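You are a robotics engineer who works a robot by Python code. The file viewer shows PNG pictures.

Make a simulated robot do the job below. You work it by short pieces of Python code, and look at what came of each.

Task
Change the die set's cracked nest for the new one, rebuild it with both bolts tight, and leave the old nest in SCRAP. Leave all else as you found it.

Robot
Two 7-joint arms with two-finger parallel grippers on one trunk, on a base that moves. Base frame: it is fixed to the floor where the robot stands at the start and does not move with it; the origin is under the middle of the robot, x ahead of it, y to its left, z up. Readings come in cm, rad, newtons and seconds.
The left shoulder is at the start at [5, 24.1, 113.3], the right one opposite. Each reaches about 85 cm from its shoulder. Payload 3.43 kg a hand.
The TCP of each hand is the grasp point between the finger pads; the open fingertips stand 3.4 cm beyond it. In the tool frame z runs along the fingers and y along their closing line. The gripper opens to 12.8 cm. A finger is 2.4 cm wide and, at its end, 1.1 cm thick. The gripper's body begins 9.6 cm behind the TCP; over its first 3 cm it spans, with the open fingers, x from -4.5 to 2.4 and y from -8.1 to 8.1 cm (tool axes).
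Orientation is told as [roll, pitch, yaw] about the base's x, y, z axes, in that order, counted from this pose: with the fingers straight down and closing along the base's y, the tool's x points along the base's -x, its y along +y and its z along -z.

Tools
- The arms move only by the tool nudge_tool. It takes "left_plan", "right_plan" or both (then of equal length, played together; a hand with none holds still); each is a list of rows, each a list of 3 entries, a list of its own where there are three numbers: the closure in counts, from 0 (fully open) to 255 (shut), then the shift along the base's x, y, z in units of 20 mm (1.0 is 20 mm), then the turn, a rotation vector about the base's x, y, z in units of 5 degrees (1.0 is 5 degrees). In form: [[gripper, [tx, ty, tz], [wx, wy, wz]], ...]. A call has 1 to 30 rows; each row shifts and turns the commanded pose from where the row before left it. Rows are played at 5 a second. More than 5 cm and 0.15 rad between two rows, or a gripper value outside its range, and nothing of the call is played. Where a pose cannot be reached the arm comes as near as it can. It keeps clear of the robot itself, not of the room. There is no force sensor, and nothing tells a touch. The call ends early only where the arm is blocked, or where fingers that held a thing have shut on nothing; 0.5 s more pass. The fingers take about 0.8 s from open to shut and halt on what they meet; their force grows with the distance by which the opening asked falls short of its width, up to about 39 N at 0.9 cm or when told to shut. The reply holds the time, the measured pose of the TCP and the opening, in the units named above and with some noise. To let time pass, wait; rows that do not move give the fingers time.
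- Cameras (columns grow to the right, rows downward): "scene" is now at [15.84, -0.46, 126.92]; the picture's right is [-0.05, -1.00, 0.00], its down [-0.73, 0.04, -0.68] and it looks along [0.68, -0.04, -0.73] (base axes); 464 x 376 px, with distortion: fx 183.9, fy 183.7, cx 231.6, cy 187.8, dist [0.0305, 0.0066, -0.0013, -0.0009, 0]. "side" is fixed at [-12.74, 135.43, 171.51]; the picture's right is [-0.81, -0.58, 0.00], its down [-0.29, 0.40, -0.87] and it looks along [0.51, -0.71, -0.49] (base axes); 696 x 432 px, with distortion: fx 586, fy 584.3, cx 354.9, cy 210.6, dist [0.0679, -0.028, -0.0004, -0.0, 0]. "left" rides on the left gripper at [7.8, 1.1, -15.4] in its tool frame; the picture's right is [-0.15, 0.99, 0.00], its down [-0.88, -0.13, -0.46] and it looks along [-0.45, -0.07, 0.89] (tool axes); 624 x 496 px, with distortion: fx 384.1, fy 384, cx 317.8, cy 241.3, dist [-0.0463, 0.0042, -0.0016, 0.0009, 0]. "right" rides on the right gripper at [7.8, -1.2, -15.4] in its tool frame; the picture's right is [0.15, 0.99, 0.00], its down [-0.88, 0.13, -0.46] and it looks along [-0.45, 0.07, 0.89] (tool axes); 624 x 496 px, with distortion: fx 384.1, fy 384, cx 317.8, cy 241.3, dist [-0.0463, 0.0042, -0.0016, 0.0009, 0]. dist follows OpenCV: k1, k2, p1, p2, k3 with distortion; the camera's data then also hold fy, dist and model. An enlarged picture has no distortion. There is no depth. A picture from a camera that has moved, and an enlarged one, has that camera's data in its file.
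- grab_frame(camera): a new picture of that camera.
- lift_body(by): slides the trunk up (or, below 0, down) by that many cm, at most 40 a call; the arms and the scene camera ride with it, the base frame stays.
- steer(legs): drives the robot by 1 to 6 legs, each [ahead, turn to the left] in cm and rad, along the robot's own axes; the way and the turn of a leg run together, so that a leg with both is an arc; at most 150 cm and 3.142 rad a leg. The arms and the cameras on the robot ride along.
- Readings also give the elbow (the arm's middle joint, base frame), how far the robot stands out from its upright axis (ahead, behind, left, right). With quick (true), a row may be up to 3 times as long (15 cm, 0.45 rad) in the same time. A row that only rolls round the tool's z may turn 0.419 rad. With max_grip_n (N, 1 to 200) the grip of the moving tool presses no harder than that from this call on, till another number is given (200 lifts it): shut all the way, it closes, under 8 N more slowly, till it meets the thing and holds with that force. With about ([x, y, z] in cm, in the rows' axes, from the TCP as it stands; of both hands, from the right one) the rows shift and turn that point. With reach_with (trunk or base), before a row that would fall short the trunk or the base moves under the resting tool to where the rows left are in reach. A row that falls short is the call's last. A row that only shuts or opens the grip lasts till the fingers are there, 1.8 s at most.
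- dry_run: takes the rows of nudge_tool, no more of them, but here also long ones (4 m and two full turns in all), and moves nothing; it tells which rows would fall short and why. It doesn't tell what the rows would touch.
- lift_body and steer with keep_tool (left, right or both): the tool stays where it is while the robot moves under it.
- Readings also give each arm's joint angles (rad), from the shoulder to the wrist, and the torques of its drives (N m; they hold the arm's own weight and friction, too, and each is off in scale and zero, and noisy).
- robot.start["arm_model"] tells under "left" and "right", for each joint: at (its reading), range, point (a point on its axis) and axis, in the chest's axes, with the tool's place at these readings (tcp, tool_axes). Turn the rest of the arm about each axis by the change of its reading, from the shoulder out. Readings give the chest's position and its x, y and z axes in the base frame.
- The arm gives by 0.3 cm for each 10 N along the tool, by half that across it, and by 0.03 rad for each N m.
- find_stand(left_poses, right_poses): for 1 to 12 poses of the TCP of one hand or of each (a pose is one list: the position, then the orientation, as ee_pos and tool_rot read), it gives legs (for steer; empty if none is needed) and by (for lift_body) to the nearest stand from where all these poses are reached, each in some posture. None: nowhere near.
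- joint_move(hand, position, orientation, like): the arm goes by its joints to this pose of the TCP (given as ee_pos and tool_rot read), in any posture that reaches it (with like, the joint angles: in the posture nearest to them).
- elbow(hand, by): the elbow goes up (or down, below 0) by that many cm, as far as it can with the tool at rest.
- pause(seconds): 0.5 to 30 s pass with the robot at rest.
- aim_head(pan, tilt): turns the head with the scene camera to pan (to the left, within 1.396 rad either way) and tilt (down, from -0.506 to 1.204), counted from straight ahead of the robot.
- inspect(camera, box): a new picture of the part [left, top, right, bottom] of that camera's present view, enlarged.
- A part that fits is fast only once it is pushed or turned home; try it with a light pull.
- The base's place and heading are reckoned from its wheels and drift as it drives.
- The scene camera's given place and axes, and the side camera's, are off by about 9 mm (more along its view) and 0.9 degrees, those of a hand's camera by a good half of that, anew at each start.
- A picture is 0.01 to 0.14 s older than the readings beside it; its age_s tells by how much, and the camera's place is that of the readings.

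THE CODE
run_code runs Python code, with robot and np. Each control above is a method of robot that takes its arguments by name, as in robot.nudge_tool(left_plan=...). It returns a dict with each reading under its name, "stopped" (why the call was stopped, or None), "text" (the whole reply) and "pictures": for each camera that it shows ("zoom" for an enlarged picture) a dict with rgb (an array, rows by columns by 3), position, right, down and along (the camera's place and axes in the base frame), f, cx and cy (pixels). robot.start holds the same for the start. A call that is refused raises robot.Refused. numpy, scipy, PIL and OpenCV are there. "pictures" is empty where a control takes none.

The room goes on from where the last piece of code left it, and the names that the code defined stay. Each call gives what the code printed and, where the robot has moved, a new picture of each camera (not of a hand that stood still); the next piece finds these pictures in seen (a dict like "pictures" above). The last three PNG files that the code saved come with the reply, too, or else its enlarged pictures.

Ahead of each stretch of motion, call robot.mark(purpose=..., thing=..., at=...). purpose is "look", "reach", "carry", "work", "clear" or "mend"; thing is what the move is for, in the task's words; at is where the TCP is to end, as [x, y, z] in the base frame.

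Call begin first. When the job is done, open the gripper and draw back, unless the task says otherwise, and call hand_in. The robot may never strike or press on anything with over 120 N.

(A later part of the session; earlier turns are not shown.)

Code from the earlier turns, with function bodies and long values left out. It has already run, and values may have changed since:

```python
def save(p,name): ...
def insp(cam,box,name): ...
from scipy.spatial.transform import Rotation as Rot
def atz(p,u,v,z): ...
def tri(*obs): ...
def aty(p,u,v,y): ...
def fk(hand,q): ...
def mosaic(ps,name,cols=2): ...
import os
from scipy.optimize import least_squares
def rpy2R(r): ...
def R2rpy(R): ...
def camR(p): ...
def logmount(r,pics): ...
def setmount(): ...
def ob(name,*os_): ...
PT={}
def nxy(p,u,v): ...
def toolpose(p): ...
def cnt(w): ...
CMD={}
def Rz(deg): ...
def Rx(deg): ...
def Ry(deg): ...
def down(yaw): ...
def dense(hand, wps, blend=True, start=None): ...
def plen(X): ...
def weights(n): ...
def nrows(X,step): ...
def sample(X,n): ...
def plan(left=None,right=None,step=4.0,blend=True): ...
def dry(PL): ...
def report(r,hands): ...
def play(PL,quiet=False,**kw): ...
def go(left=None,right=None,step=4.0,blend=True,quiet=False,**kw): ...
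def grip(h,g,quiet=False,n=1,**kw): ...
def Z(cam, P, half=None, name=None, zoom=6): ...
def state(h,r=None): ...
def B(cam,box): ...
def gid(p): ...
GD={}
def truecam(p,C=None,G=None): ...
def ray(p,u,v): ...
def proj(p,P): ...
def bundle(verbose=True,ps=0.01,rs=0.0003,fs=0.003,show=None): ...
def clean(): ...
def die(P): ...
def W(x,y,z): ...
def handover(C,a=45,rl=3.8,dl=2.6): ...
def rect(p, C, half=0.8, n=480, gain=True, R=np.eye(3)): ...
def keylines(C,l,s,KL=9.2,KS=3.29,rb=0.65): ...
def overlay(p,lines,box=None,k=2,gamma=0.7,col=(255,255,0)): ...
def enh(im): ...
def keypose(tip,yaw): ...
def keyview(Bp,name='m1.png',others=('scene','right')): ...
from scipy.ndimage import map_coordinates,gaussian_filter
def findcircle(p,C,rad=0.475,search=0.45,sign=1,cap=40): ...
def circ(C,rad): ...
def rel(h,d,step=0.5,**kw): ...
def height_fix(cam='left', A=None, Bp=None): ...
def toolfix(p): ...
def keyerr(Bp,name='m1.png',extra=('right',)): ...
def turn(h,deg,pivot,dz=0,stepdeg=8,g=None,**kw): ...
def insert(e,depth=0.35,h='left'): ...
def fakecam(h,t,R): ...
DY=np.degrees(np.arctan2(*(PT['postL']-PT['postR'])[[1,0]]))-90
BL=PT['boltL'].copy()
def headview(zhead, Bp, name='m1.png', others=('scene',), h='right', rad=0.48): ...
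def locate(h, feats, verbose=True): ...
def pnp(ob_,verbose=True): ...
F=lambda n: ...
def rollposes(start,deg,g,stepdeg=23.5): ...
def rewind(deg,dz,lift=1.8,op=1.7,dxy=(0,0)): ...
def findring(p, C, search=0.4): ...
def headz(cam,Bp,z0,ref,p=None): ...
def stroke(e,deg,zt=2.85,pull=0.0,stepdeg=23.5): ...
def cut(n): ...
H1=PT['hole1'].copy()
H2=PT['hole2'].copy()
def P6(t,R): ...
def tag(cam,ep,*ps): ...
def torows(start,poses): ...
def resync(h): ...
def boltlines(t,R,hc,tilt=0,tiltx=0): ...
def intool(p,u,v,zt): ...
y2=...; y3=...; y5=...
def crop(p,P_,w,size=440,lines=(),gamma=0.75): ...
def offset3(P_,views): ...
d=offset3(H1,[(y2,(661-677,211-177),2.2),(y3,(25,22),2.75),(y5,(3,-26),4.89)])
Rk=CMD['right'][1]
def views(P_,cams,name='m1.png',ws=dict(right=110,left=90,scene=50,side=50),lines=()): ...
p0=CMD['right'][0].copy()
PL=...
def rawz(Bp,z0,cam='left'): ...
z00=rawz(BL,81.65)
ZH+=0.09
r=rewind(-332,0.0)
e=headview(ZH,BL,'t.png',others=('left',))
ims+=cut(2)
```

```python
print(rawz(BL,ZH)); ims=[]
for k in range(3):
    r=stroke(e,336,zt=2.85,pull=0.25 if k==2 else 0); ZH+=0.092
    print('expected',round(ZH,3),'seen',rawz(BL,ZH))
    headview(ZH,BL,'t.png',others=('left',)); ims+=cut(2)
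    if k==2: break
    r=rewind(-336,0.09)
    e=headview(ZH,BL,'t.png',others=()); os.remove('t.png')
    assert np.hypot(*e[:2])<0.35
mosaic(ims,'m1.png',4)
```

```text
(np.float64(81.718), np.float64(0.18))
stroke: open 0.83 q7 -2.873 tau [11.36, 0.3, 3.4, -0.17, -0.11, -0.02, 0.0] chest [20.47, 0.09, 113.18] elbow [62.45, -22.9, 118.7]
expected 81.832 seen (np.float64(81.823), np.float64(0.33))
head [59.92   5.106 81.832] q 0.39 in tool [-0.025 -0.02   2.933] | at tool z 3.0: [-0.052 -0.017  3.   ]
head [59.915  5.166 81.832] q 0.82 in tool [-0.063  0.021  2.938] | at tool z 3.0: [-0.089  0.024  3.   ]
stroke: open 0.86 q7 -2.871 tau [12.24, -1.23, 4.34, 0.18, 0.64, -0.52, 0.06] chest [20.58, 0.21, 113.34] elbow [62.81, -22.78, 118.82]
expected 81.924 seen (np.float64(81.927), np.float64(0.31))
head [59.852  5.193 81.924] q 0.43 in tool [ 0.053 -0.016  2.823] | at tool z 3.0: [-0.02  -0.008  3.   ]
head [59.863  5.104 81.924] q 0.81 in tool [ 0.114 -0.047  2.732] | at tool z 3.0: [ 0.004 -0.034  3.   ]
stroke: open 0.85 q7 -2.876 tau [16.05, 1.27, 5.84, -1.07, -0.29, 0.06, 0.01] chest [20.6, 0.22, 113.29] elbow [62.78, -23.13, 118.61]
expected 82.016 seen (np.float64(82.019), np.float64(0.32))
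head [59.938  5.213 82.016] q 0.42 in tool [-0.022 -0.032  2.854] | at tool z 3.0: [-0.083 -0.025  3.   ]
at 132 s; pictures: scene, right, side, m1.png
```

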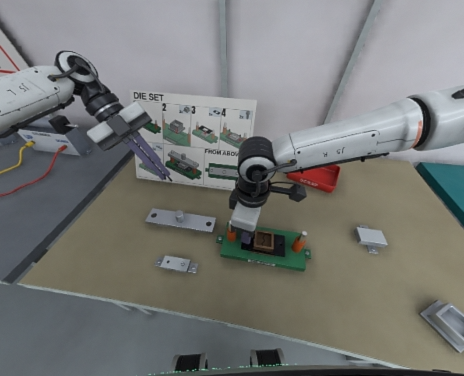

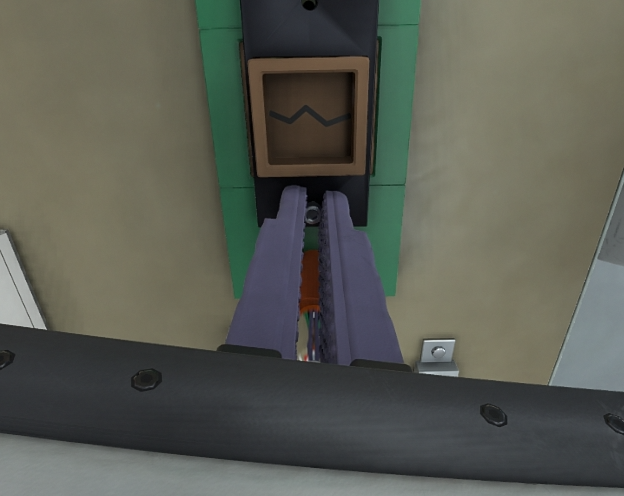

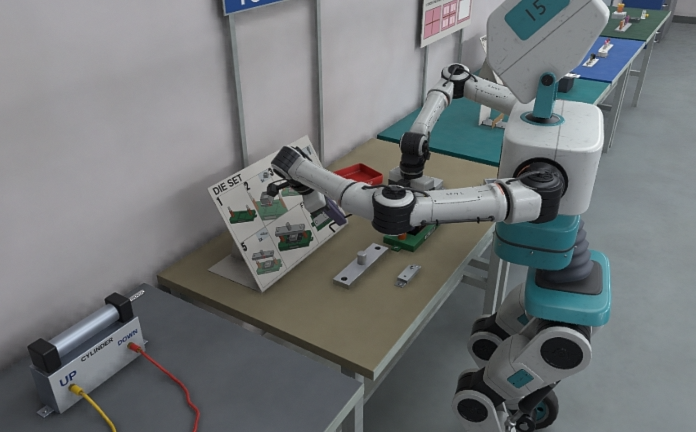

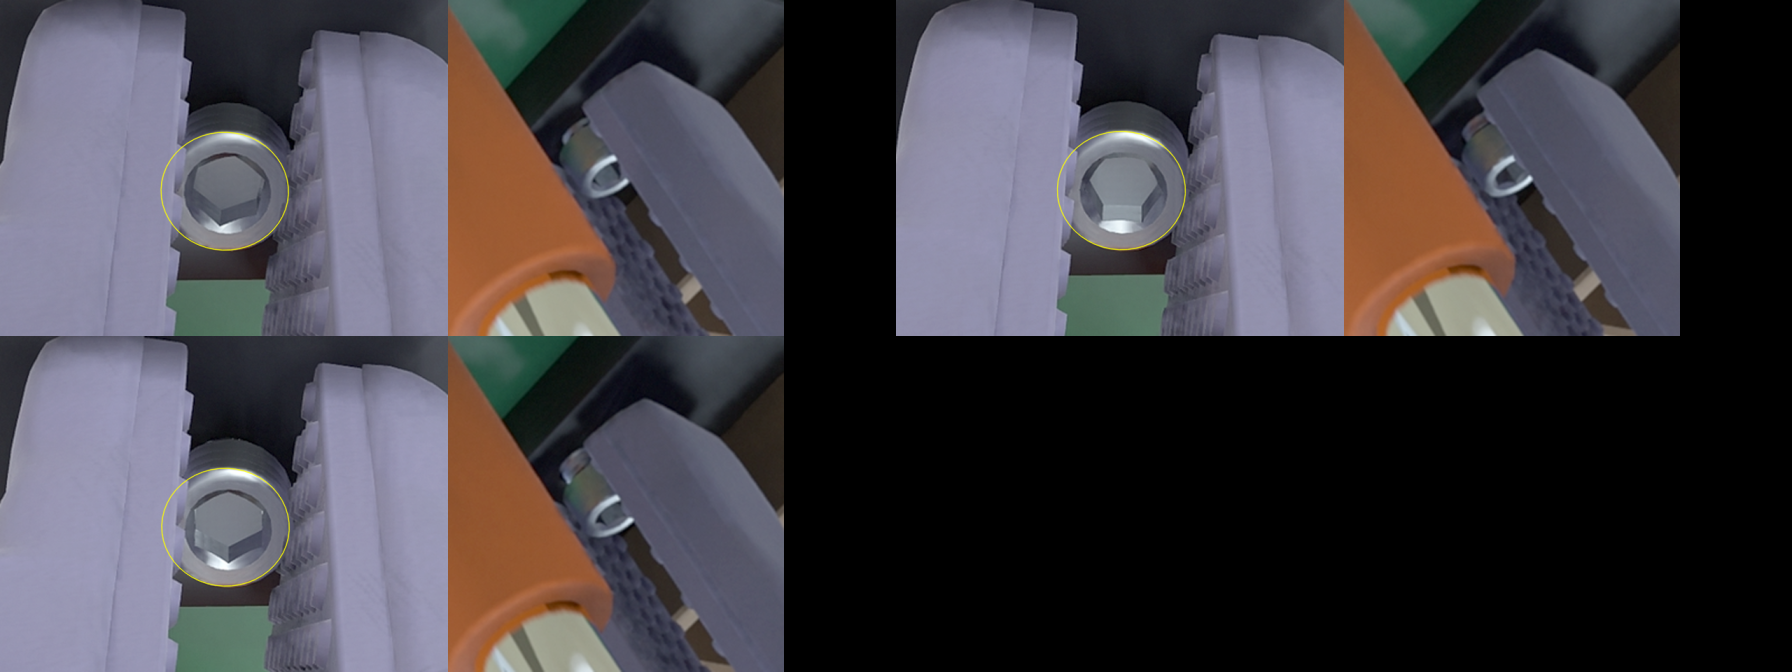

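```python
r=rewind(-165,-0.16)
e=headview(ZH,BL,'t.png',others=()); os.remove('t.png')
r=stroke(e,150,zt=2.85,pull=0.3); ZH+=0.04
print('expected',round(ZH,3),'seen',rawz(BL,ZH+0.1))
e=headview(ZH+0.2,BL,'m1.png',others=('left',))
```

```text
head [59.883  5.107 82.016] q 0.83 in tool [0.088 0.094 2.837] | at tool z 3.0: [0.022 0.103 3.   ]
stroke: open 0.82 q7 -2.618 tau [14.78, -0.66, 4.47, -0.71, -0.09, -0.21, 0.06] chest [20.58, 0.09, 113.19] elbow [62.49, -22.63, 119.82]
expected 82.056 seen (np.float64(82.275), np.float64(0.69))
head [60.032  5.293 82.256] q 0.41 in tool [-0.095 -0.019  2.962] | at tool z 3.0: [-0.111 -0.018  3.   ]
at 138 s; pictures: scene, right, side, m1.png
```

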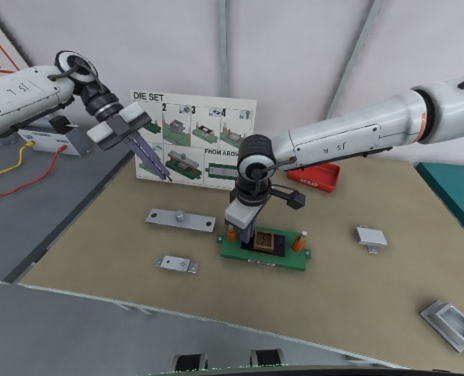

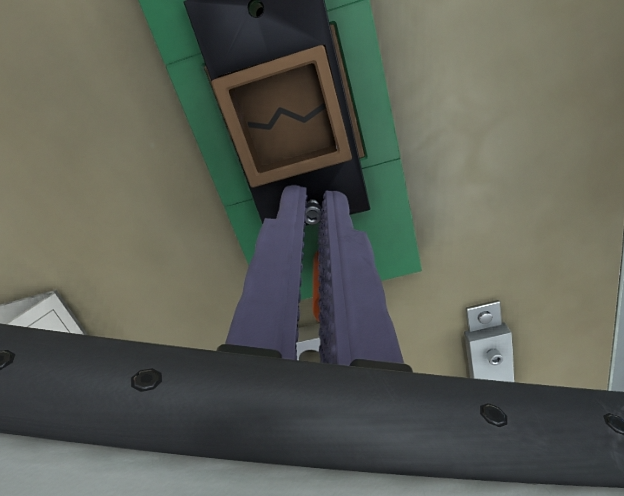

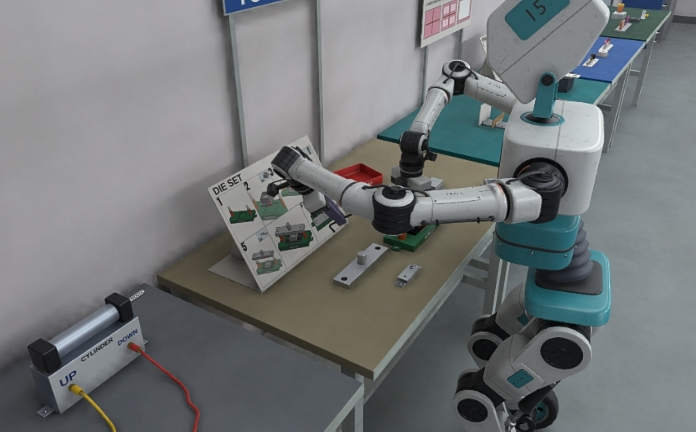

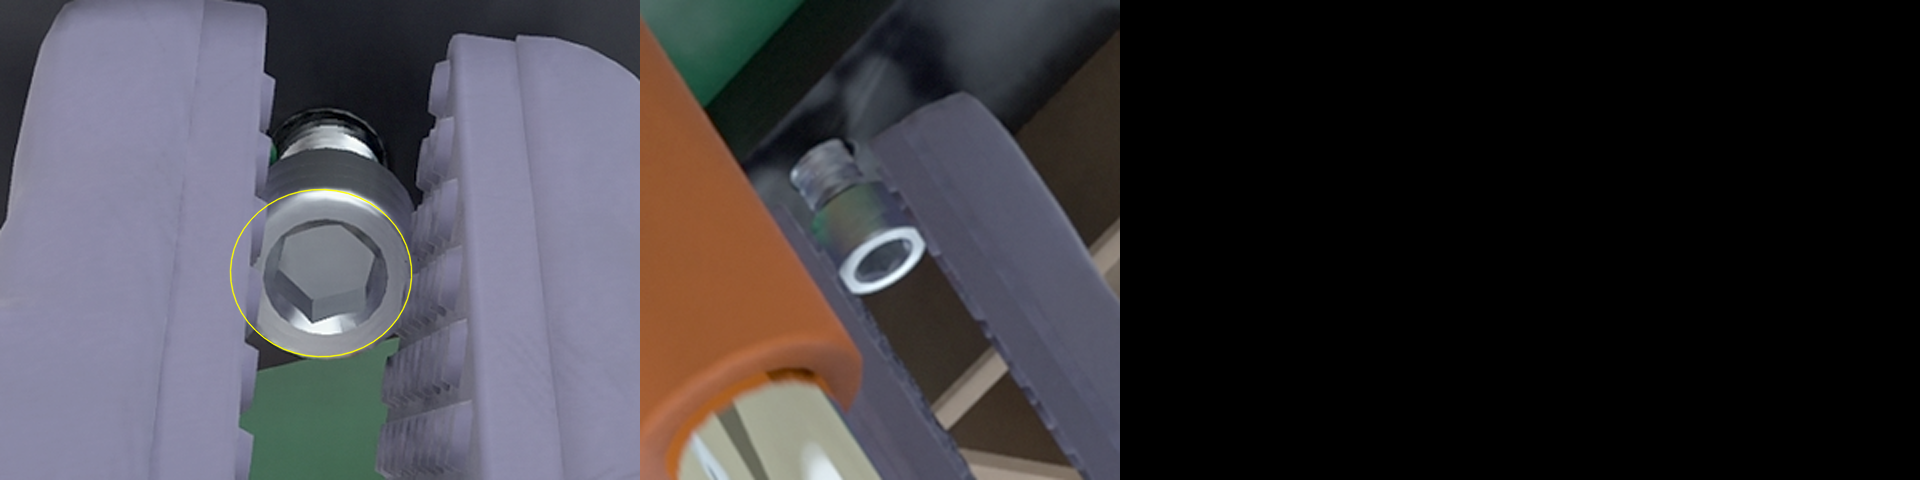

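```python
robot.mark(purpose='carry',thing='left bolt to the bolt block',at=(H2+[0,0,3.9]).tolist())
p0=CMD['right'][0].copy()
PL=plan(right=[(p0+[0,0,3.0],None),([54.5,6,88],down(50)),([50.5,17,87.5],down(25)),([H2[0],H2[1],86.8],down(15)),([H2[0],H2[1],84.5],None)],step=2.6,blend=1.2)
r=dry(PL)
if 'every row' in r['text']:
    r=play(PL)
    vv=views(H2+[0,0,0.3],['right','left','side'],'m2.png')
```

```text
15 rows; every row is in reach
right pos [49.64 23.74 84.39] rpy [ 0.29 -0.13 14.86] | off [-0.15  0.01 -0.11] [ 0.31 -0.06 -0.14] | open 0.82 
   q [1.766, -0.281, -1.925, 1.419, -1.309, 1.199, -1.506] tau [13.33, 2.51, 4.5, -1.04, -0.05, -0.15, 0.13]
   t 141.7 chest [20.58, 0.1, 113.16]
at 142 s; pictures: scene, right, side, m2.png
```

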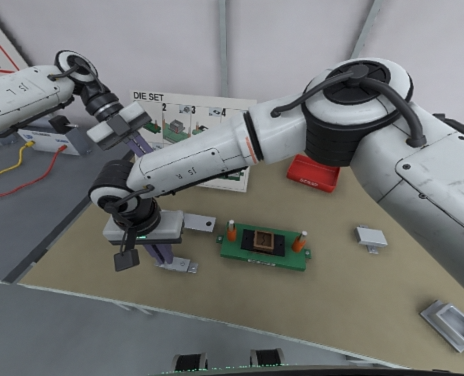

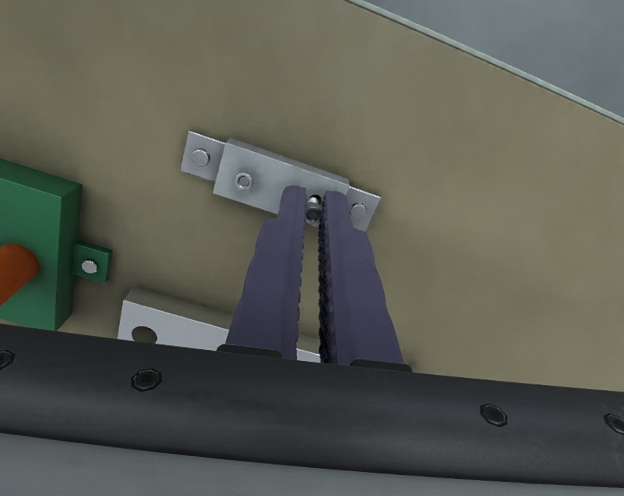

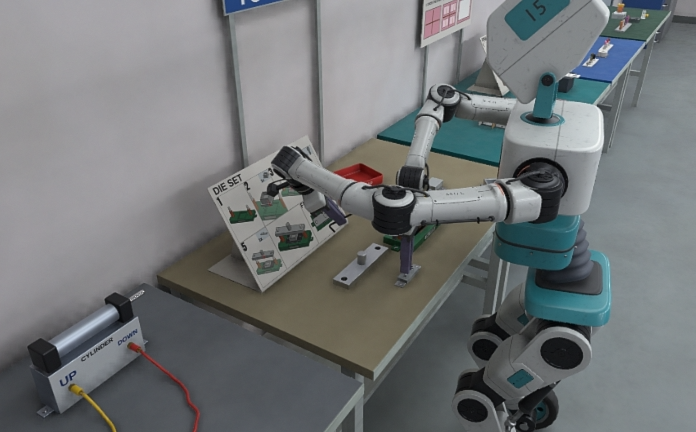

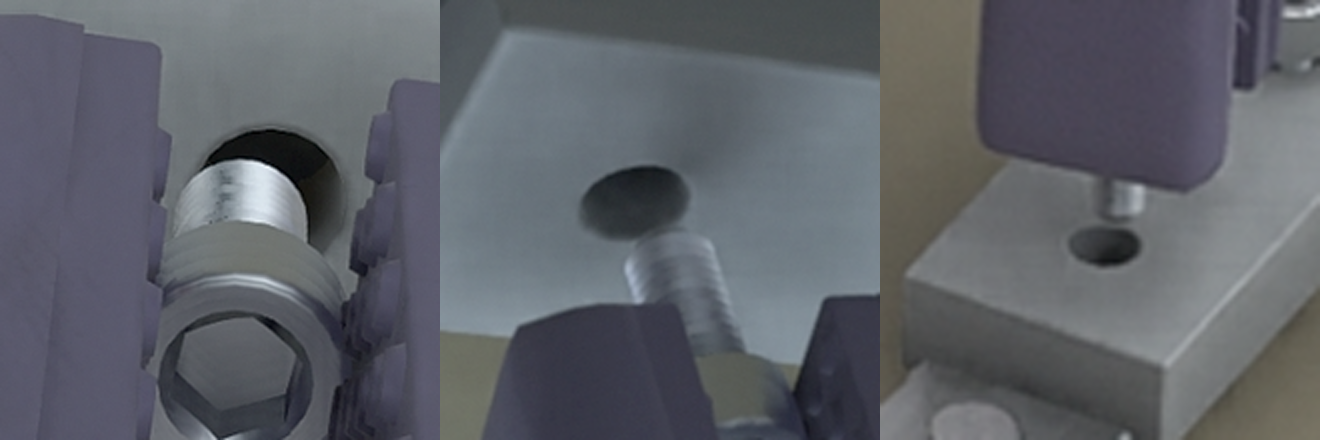

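```python
d=offset3(H2,[(vv['right'],(243-267,216-201),2),(vv['left'],(34,57),2.444),(vv['side'],(15,-40),4.4)])
p0=CMD['right'][0].copy();Rk=CMD['right'][1]
r=play({'right':[(p0+[-d[0],-d[1],-0.15],Rk,255),(p0-d+[0,0,-0.05],Rk,255),(p0-d+[0,0,-0.35],Rk,255),(p0-d+[0,0,-0.6],Rk,255),(p0-d+[0,0,-0.8],Rk,255)]})
vv=views(H2+[0,0,0.6],['right','left','side'],'m3.png')
```

```text
offset [-0.049 -0.142  0.459] res [-0.6 -0.  -1.2  0.1 -0.4 -0.5]
right pos [49.77 23.97 83.14] rpy [ 0.23 -0.04 14.94] | off [-0.07  0.09 -0.1 ] [ 0.23  0.02 -0.06] | open 0.82 
   q [1.754, -0.3, -1.953, 1.398, -1.307, 1.176, -1.513] tau [13.11, 1.32, 4.18, -1.25, 0.16, -0.09, 0.04]
   t 143.1 chest [20.57, 0.1, 113.18]
at 143 s; pictures: scene, right, side, m3.png
```

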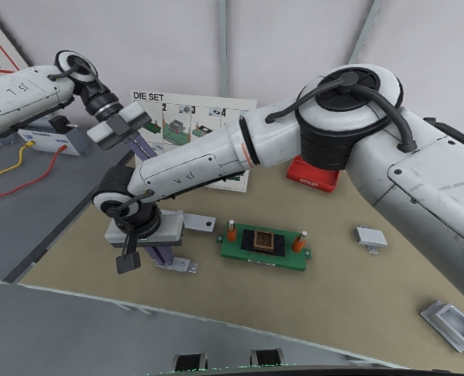

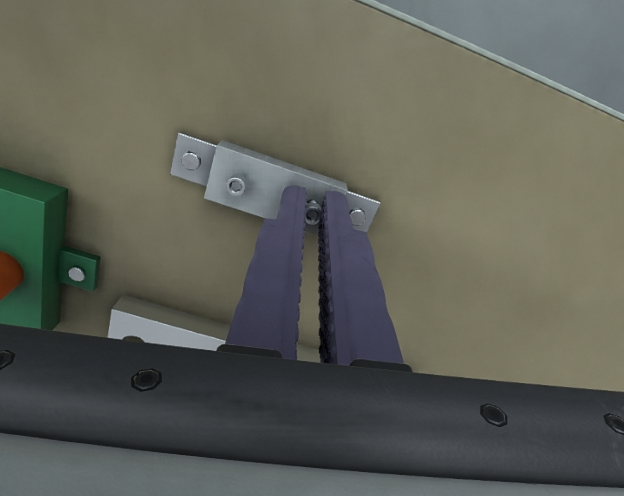

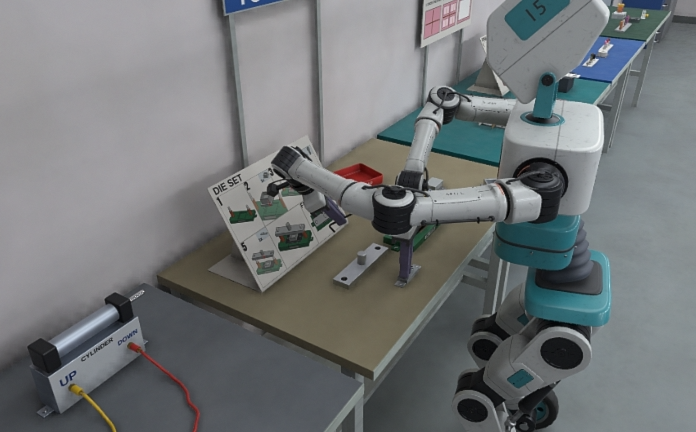

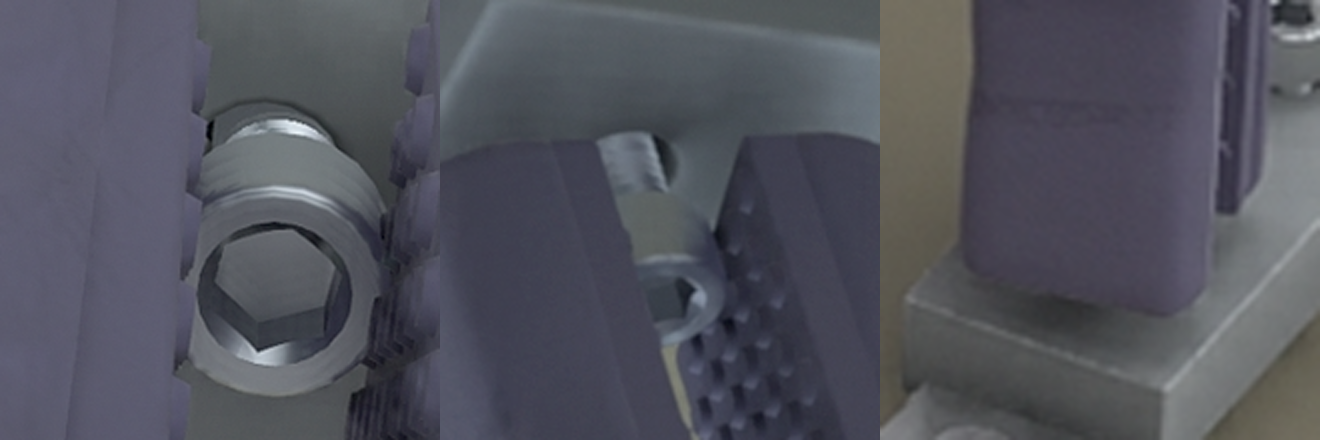

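```python
robot.mark(purpose='clear',thing='left bolt in the bolt block',at=[H2[0],H2[1],87])
r=grip('right',cnt(2.0),quiet=True)
CC=W(0.03,0,83.92); YC=DY-90
robot.mark(purpose='reach',thing='clamp plate over the nest',at=CC.tolist())
p0=CMD['right'][0].copy()
PL=plan(right=[(p0+[0,0,3.5],None),([51.5,12,91],down(-35),cnt(4)),([57,2,91.5],down(-78),cnt(7.6)),(CC+[0,0,5.5],down(YC),cnt(7.6)),(CC+[0,0,0.8],None)],step=4.0,blend=1.2)
r=dry(PL)
if 'every row' in r['text']:
    r=play(PL)
    t,R=locate('right',[F('tabL'),F('postL')]); print(die(t),np.degrees(R2rpy(R)))
    w1=Z('right',W(0,4,81),zoom=2.4); w2=Z('left',W(0,0,81)); w3=Z('scene',W(0,0,81)); w4=Z('left',(H1+H2)/2)
    def rectl(cx,cy,hx,hy,z,yaw=0): return np.array([W(*(Rz(yaw)@np.array([a*hx,b*hy,z])+[cx,cy,0])) for a,b in ((1,1),(1,-1),(-1,-1),(-1,1),(1,1))])
    mosaic([overlay(w1,[rectl(0.03,0,2.93,5.8,81.01)],k=1),w2,w3,w4],'m1.png')
```

```text
17 rows; every row is in reach
right pos [60.09  0.27 84.73] rpy [ -0.05  -0.22 -87.04] | off [-0.12 -0.07  0.01] [-0.23  0.04 -0.42] | open 7.55 
   q [2.018, 0.407, -2.246, 2.007, -1.356, 0.984, 0.045] tau [13.12, -0.73, 3.63, -0.72, -0.03, -0.12, 0.07]
   t 147.8 chest [20.51, 0.08, 113.33]
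Traceback (most recent call last):
  File "code65", line 11, in <module>
    t,R=locate('right',[F('tabL'),F('postL')]); print(die(t),np.degrees(R2rpy(R)))
        ~~~~~~^^^^^^^^^^^^^^^^^^^^^^^^^^^^^^^^
  File "code45", line 25, in locate
    return pnp(ob_,verbose)
  File "code45", line 27, in pnp
    g=gid(ob_[0][0])
          ~~~^^^
IndexError: list index out of range
at 148 s; pictures: scene, right, side, 584_zoom.png, 586_zoom.png
```

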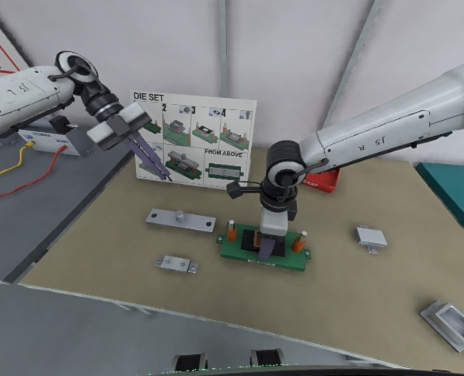

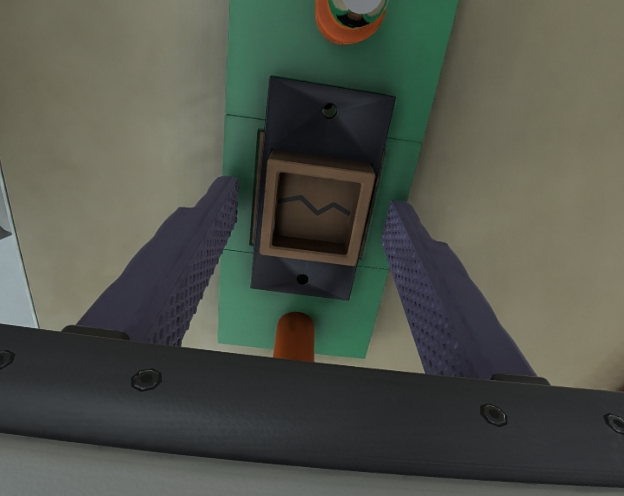

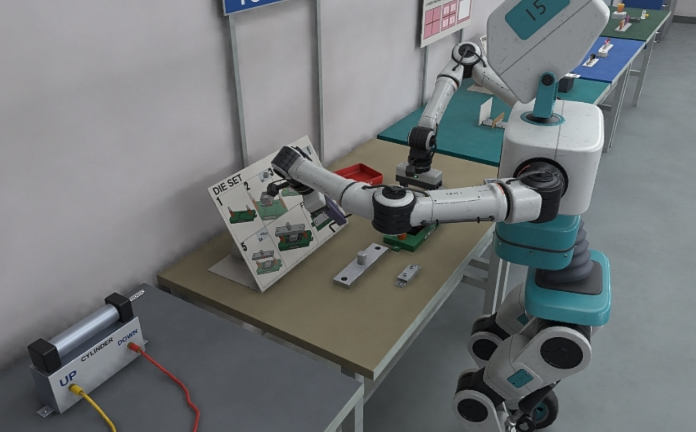

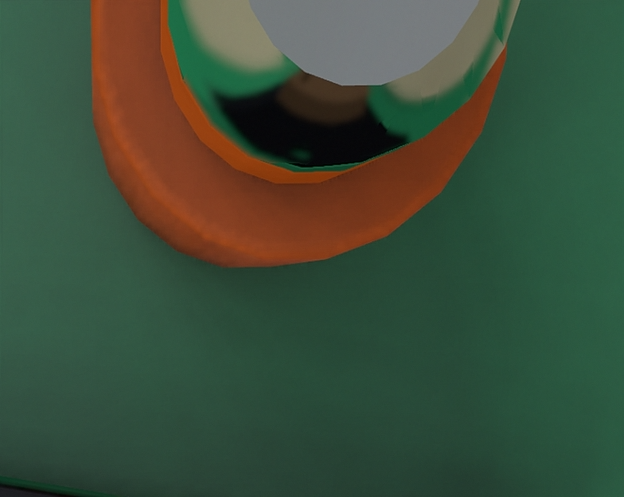

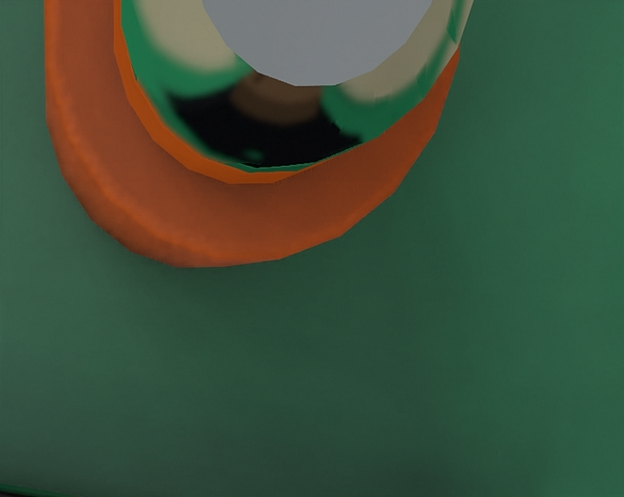

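```python
def edgepts(p,A,Bq,n=40,search=8,chan=None,thr=4):
    A=np.array(A);Bq=np.array(Bq); s=np.linspace(0.04,0.96,n); P_=A+np.outer(s,Bq-A)
    uv=proj(p,P_); d=proj(p,P_+(Bq-A)*0.001)-uv; d/=np.linalg.norm(d,axis=1)[:,None]; nn=np.stack([-d[:,1],d[:,0]],1)
    key='_sm'
    if key not in p: p[key]=gaussian_filter(p['rgb'].astype(float),(0.8,0.8,0))
    im=p[key];H_,W_=im.shape[:2]; k=np.arange(-search,search+0.01,0.25); out=[]
    for i in range(n):
        if not(search+3<uv[i,0]<W_-search-3 and search+3<uv[i,1]<H_-search-3): continue
        q=uv[i]+np.outer(k,nn[i]); prof=np.stack([map_coordinates(im[...,c],q.T[::-1],order=1) for c in range(3)],1)
        g=np.linalg.norm(prof[6:]-prof[:-6],axis=1); j=int(np.argmax(g))
        if g[j]<thr or j<3 or j>len(g)-4: continue
        a=prof[max(j-8,0)];b=prof[min(j+14,len(prof)-1)]
        if chan and not chan(a,b): continue
        lo,hi=max(j-5,0),min(j+6,len(g)); w=np.maximum(g[lo:hi]-0.6*g[j],0); jj=(np.arange(lo,hi)*w).sum()/w.sum()
        out.append((s[i],uv[i]+nn[i]*np.interp(jj+3,np.arange(len(k)),k),nn[i]))
    return out
isg=lambda c:(c[1]-c[0])/(c[1]+c[0]+1)>0.17
ist=lambda c:(c[1]-c[0])/(c[1]+c[0]+1)<0.12 and c[1]>c[2]*1.03 and c[0]<1.35*c[1]
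GT=lambda a,b:(isg(a) and ist(b)) or (isg(b) and ist(a))
def rectw(cx,cy,hx,hy,z,yaw=0): return np.array([W(*(Rz(yaw)@np.array([a*hx,b*hy,z])+[cx,cy,0])) for a,b in ((1,1),(1,-1),(-1,-1),(-1,1),(1,1))])
print([die(PT[n]).round(3) for n in ('bFLt','bFRt','bBLt','bBRt','tabL','tabR','boltL','boltR')])
BASE=rectw(0,0,4.985,10.985,80.16)
def locate_base(h,ps=None,feats=(),verbose=True):
    ps=ps or [B(h,b) for b in ([0,0,312,248],[312,0,624,248],[0,130,312,378],[312,130,624,378])]
    g=gid(ps[0]); GD.pop(g,None); x=np.zeros(6)
    for search in (14,5):
        E=[(p,BASE[i]+s*(BASE[i+1]-BASE[i]),uv,nn,i) for p in ps for i in range(4) for s,uv,nn in edgepts(p,BASE[i],BASE[i+1],50 if i%2==0 else 24,search,GT)]
        def res(x):
            GD[g]=x
            return np.concatenate([[(proj(p,P_)-uv)@nn/1.5 for p,P_,uv,nn,i in E],x[:3]/0.12,x[3:]/0.002])
        s=least_squares(res,x,x_scale=[.1]*3+[.002]*3,loss='cauchy',f_scale=0.7); x=s.x; rr=res(x)
    if verbose: print('fix',x.round(3),'pts',np.bincount([e_[4] for e_ in E],minlength=4),'rms',np.round(np.median(abs(rr[:-6]))*1.5,2))
    return toolfix(ps[0])
t,R=locate_base('right'); print(die(t),np.degrees(R2rpy(R)))
w1=Z('right',W(0,3.2,81),zoom=2.4); w2=Z('right',W(0,-5,81),zoom=2.4); w3=Z('left',W(0,0,81)); w4=Z('left',(H1+H2)/2)
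ln=[rectw(0.03,0,2.93,5.8,81.01),BASE]
mosaic([overlay(w1,ln,k=1),overlay(w2,ln,k=1),w3,w4],'m1.png')
```

```text
[array([-4.952, 10.967, 80.217]), array([ -4.961, -10.961,  80.214]), array([ 4.968, 10.955, 80.226]), array([  4.979, -10.964,  80.214]), array([-0.01 , 12.204, 78.955]), array([  0.004, -12.189,  78.924]), array([ 0.012,  4.694, 81.632]), array([ 0.008, -4.693, 81.632])]
fix [ 0.035 -0.136 -0.027 -0.001 -0.     0.002] pts [48 10 39  0] rms 0.11
[-0.0549 -0.2192 84.7125] [ -0.0454  -0.2961 -86.9384]
at 148 s; pictures: m1.png
```

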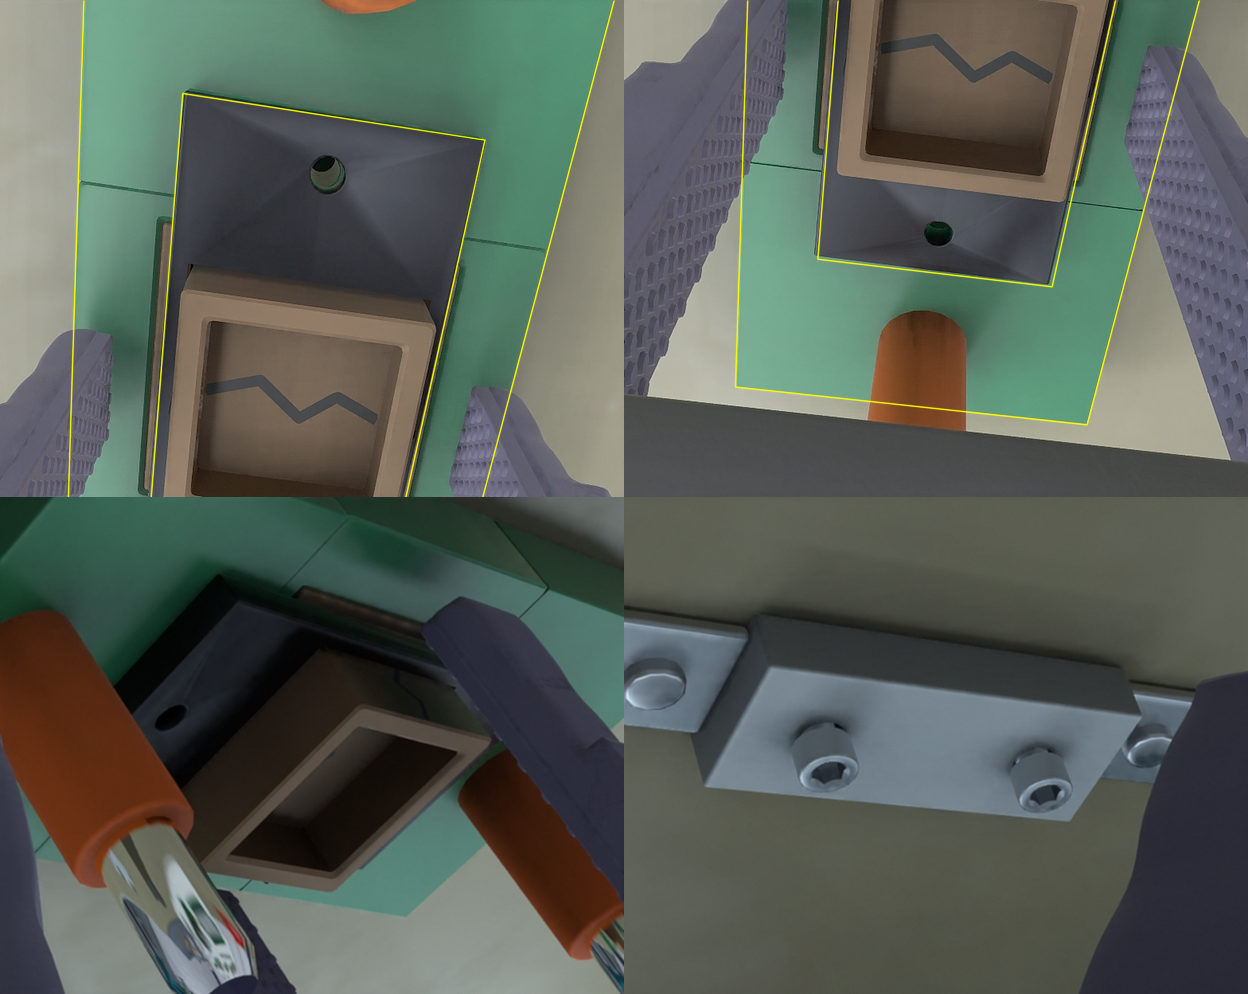

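```python
def goto_true(h,t,R,tgt,Rt=None,g=None,step=0.6,**kw):
    # move by the difference between the located pose and the wanted one
    Rn=CMD[h][1] if Rt is None else Rz(np.degrees(Rot.from_matrix(Rt@R.T).as_rotvec()[2]))@CMD[h][1]
    return go(**{h:[(CMD[h][0]+np.array(tgt)-t,Rn,g)]},step=step,**kw)
r=goto_true('right',t,R,W(0.01,0,83.95),down(YC),cnt(7.2),quiet=True)
t,R=locate_base('right'); print(die(t),np.degrees(R2rpy(R)))
if 83.86<t[2]<84.1:
    r=grip('right',255)
    t,R=locate_base('right'); print(die(t),np.degrees(R2rpy(R)))
w1=Z('right',W(0,2.2,81),zoom=2.2); w3=Z('left',W(0,0,81))
mosaic([overlay(w1,ln,k=1),w3],'m1.png')
```

```text
fix [ 0.105 -0.431 -0.023 -0.001 -0.    -0.   ] pts [46 16 35  0] rms 0.08
[ 0.1293 -0.3205 83.9369] [  0.0751   0.0113 -86.5661]
right pos [60.19  0.48 83.95] rpy [  0.01   0.   -86.55] | off [-0.07 -0.08 -0.01] [ 0.   -0.01 -0.23] | open 5.86 
   q [1.997, 0.398, -2.25, 1.993, -1.37, 0.97, 0.042] tau [13.59, -0.65, 3.75, -0.73, 0.05, 0.02, 0.02]
   t 150.3 chest [20.52, 0.07, 113.33]
fix [ 0.095 -0.461 -0.027 -0.    -0.     0.   ] pts [48 16 32  0] rms 0.08
[ 0.0917 -0.3259 83.9251] [  0.0352  -0.0138 -86.5434]
at 150 s; pictures: scene, right, side, m1.png
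```

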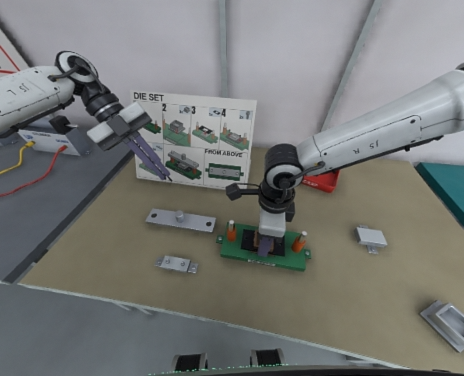

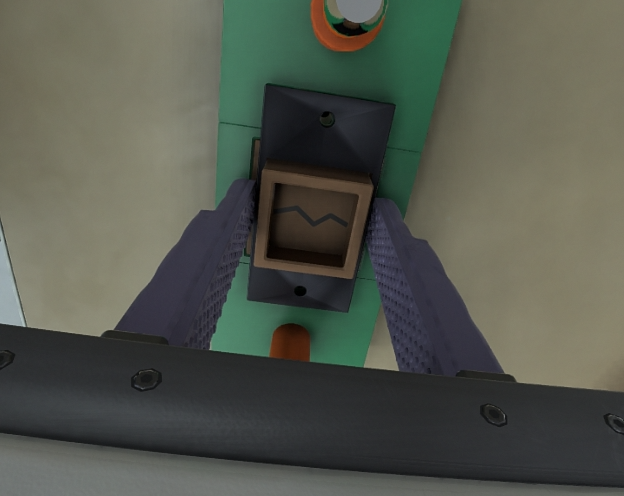

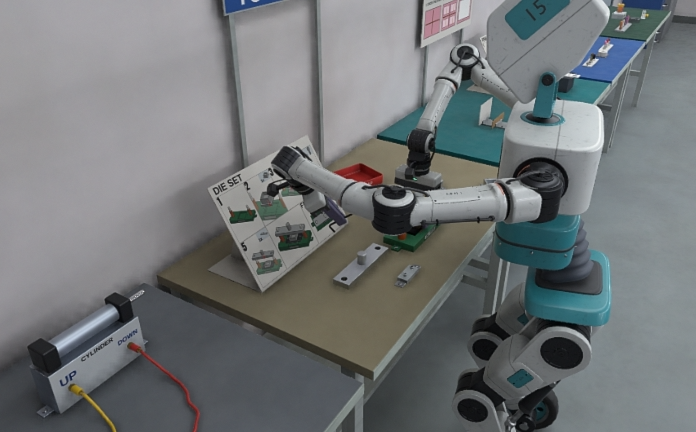

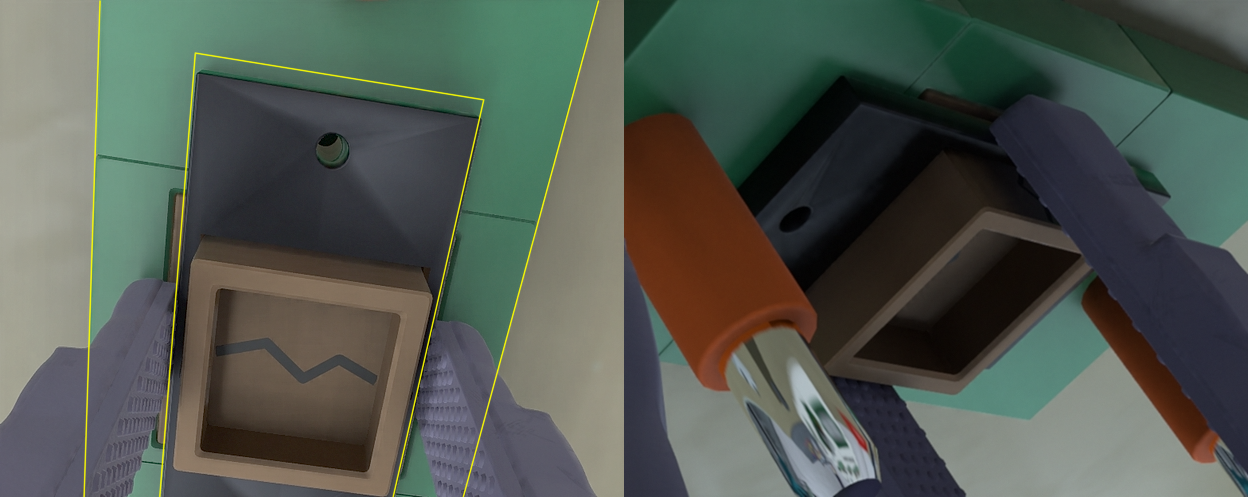

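```python
CPARK=np.array([72,-1,78.15+(83.93-80.42)])
robot.mark(purpose='carry',thing='clamp plate to the table',at=CPARK.tolist())
r=rel('right',[-0.05,0,3.6],step=0.8)
w1=Z('right',W(0,2.2,84),zoom=2); w3=Z('left',W(0,0,83),zoom=5); w4=Z('scene',W(0,0,83))
mosaic([w1,w3,w4],'m1.png')
```

```text
right pos [60.1   0.58 87.52] rpy [ -0.15   0.02 -86.66] | off [-0.11  0.02 -0.03] [ 0.01  0.15 -0.35] | open 5.86 
   q [2.059, 0.429, -2.196, 2.009, -1.295, 1.04, 0.009] tau [13.86, 0.27, 4.75, -1.23, 0.13, 0.02, 0.02]
   t 152.1 chest [20.54, 0.06, 113.33]
at 152 s; pictures: scene, right, side, m1.png
```

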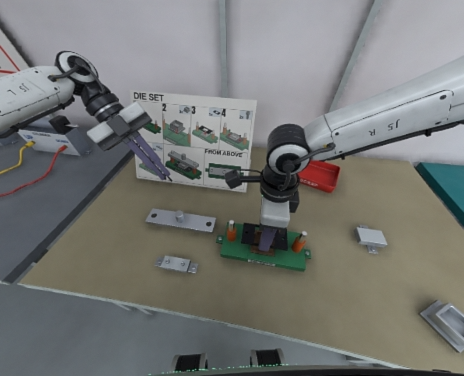

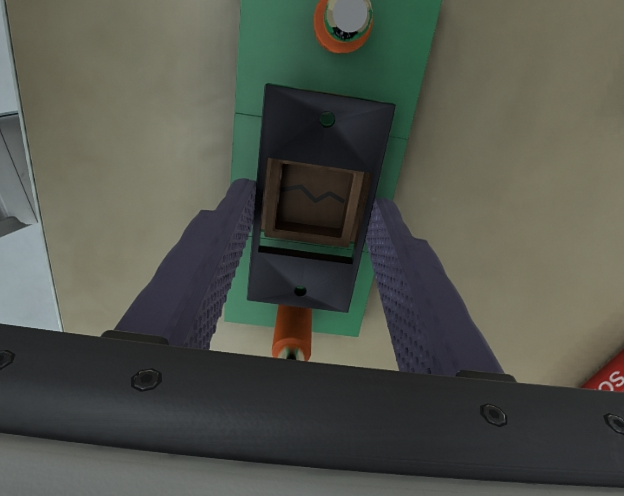

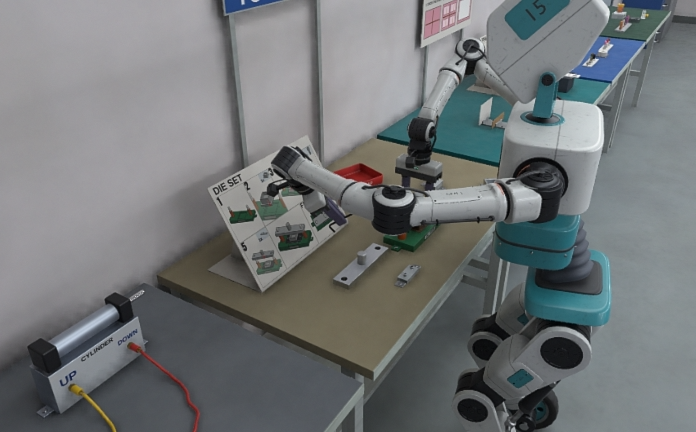

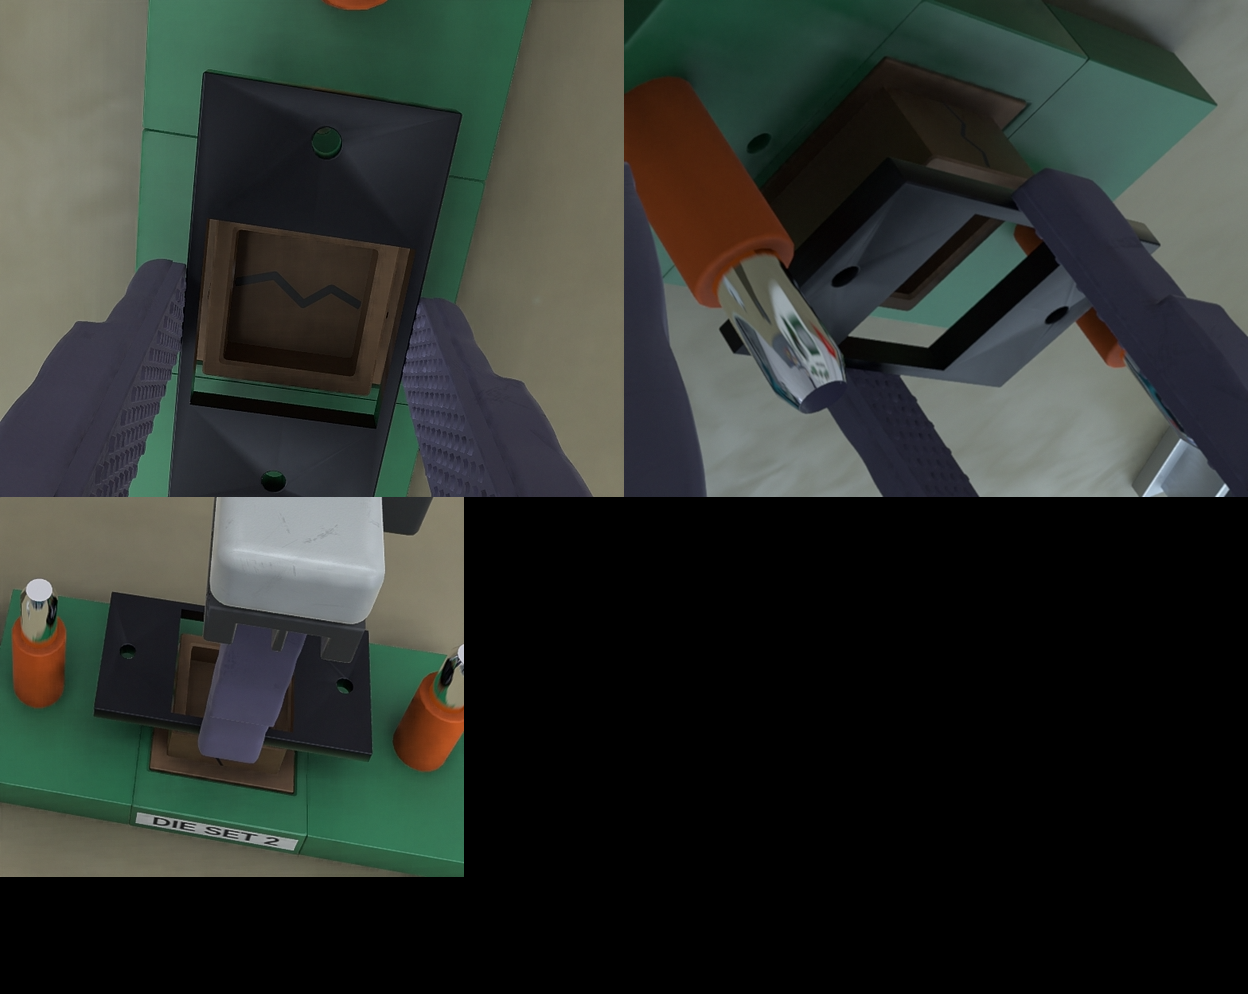

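```python
CPARK=np.array([72,0.8,81.68])
r=go(right=[([69,0.8,87.5],None),(CPARK+[0,0,3.0],None),(CPARK+[0,0,0.5],None)],step=2.4,blend=1.5,quiet=True)
r=go(right=[(CPARK,None)],step=0.3)
t,R=locate('right',[F('tabL'),F('postL')]) if False else state('right')
s1=Z('scene',[94,-15,80],zoom=5);s2=Z('right',[90,-12,80],zoom=2.5);s3=Z('side',[94,-15,80]);s4=Z('left',CPARK-[0,0,3.3],zoom=5)
mosaic([s1,s2,s3,s4],'m1.png')
```

```text
right pos [72.02  0.79 81.8 ] rpy [ -0.03   0.05 -86.63] | off [ 0.02 -0.01  0.12] [ 0.05  0.03 -0.31] | open 5.86 
   q [1.834, 0.389, -2.217, 1.539, -1.272, 1.052, -0.363] tau [16.51, -0.43, 4.77, -1.46, 0.13, -0.13, 0.05]
   t 154.8 chest [20.53, 0.06, 113.31]
at 155 s; pictures: scene, right, side, m1.png
```

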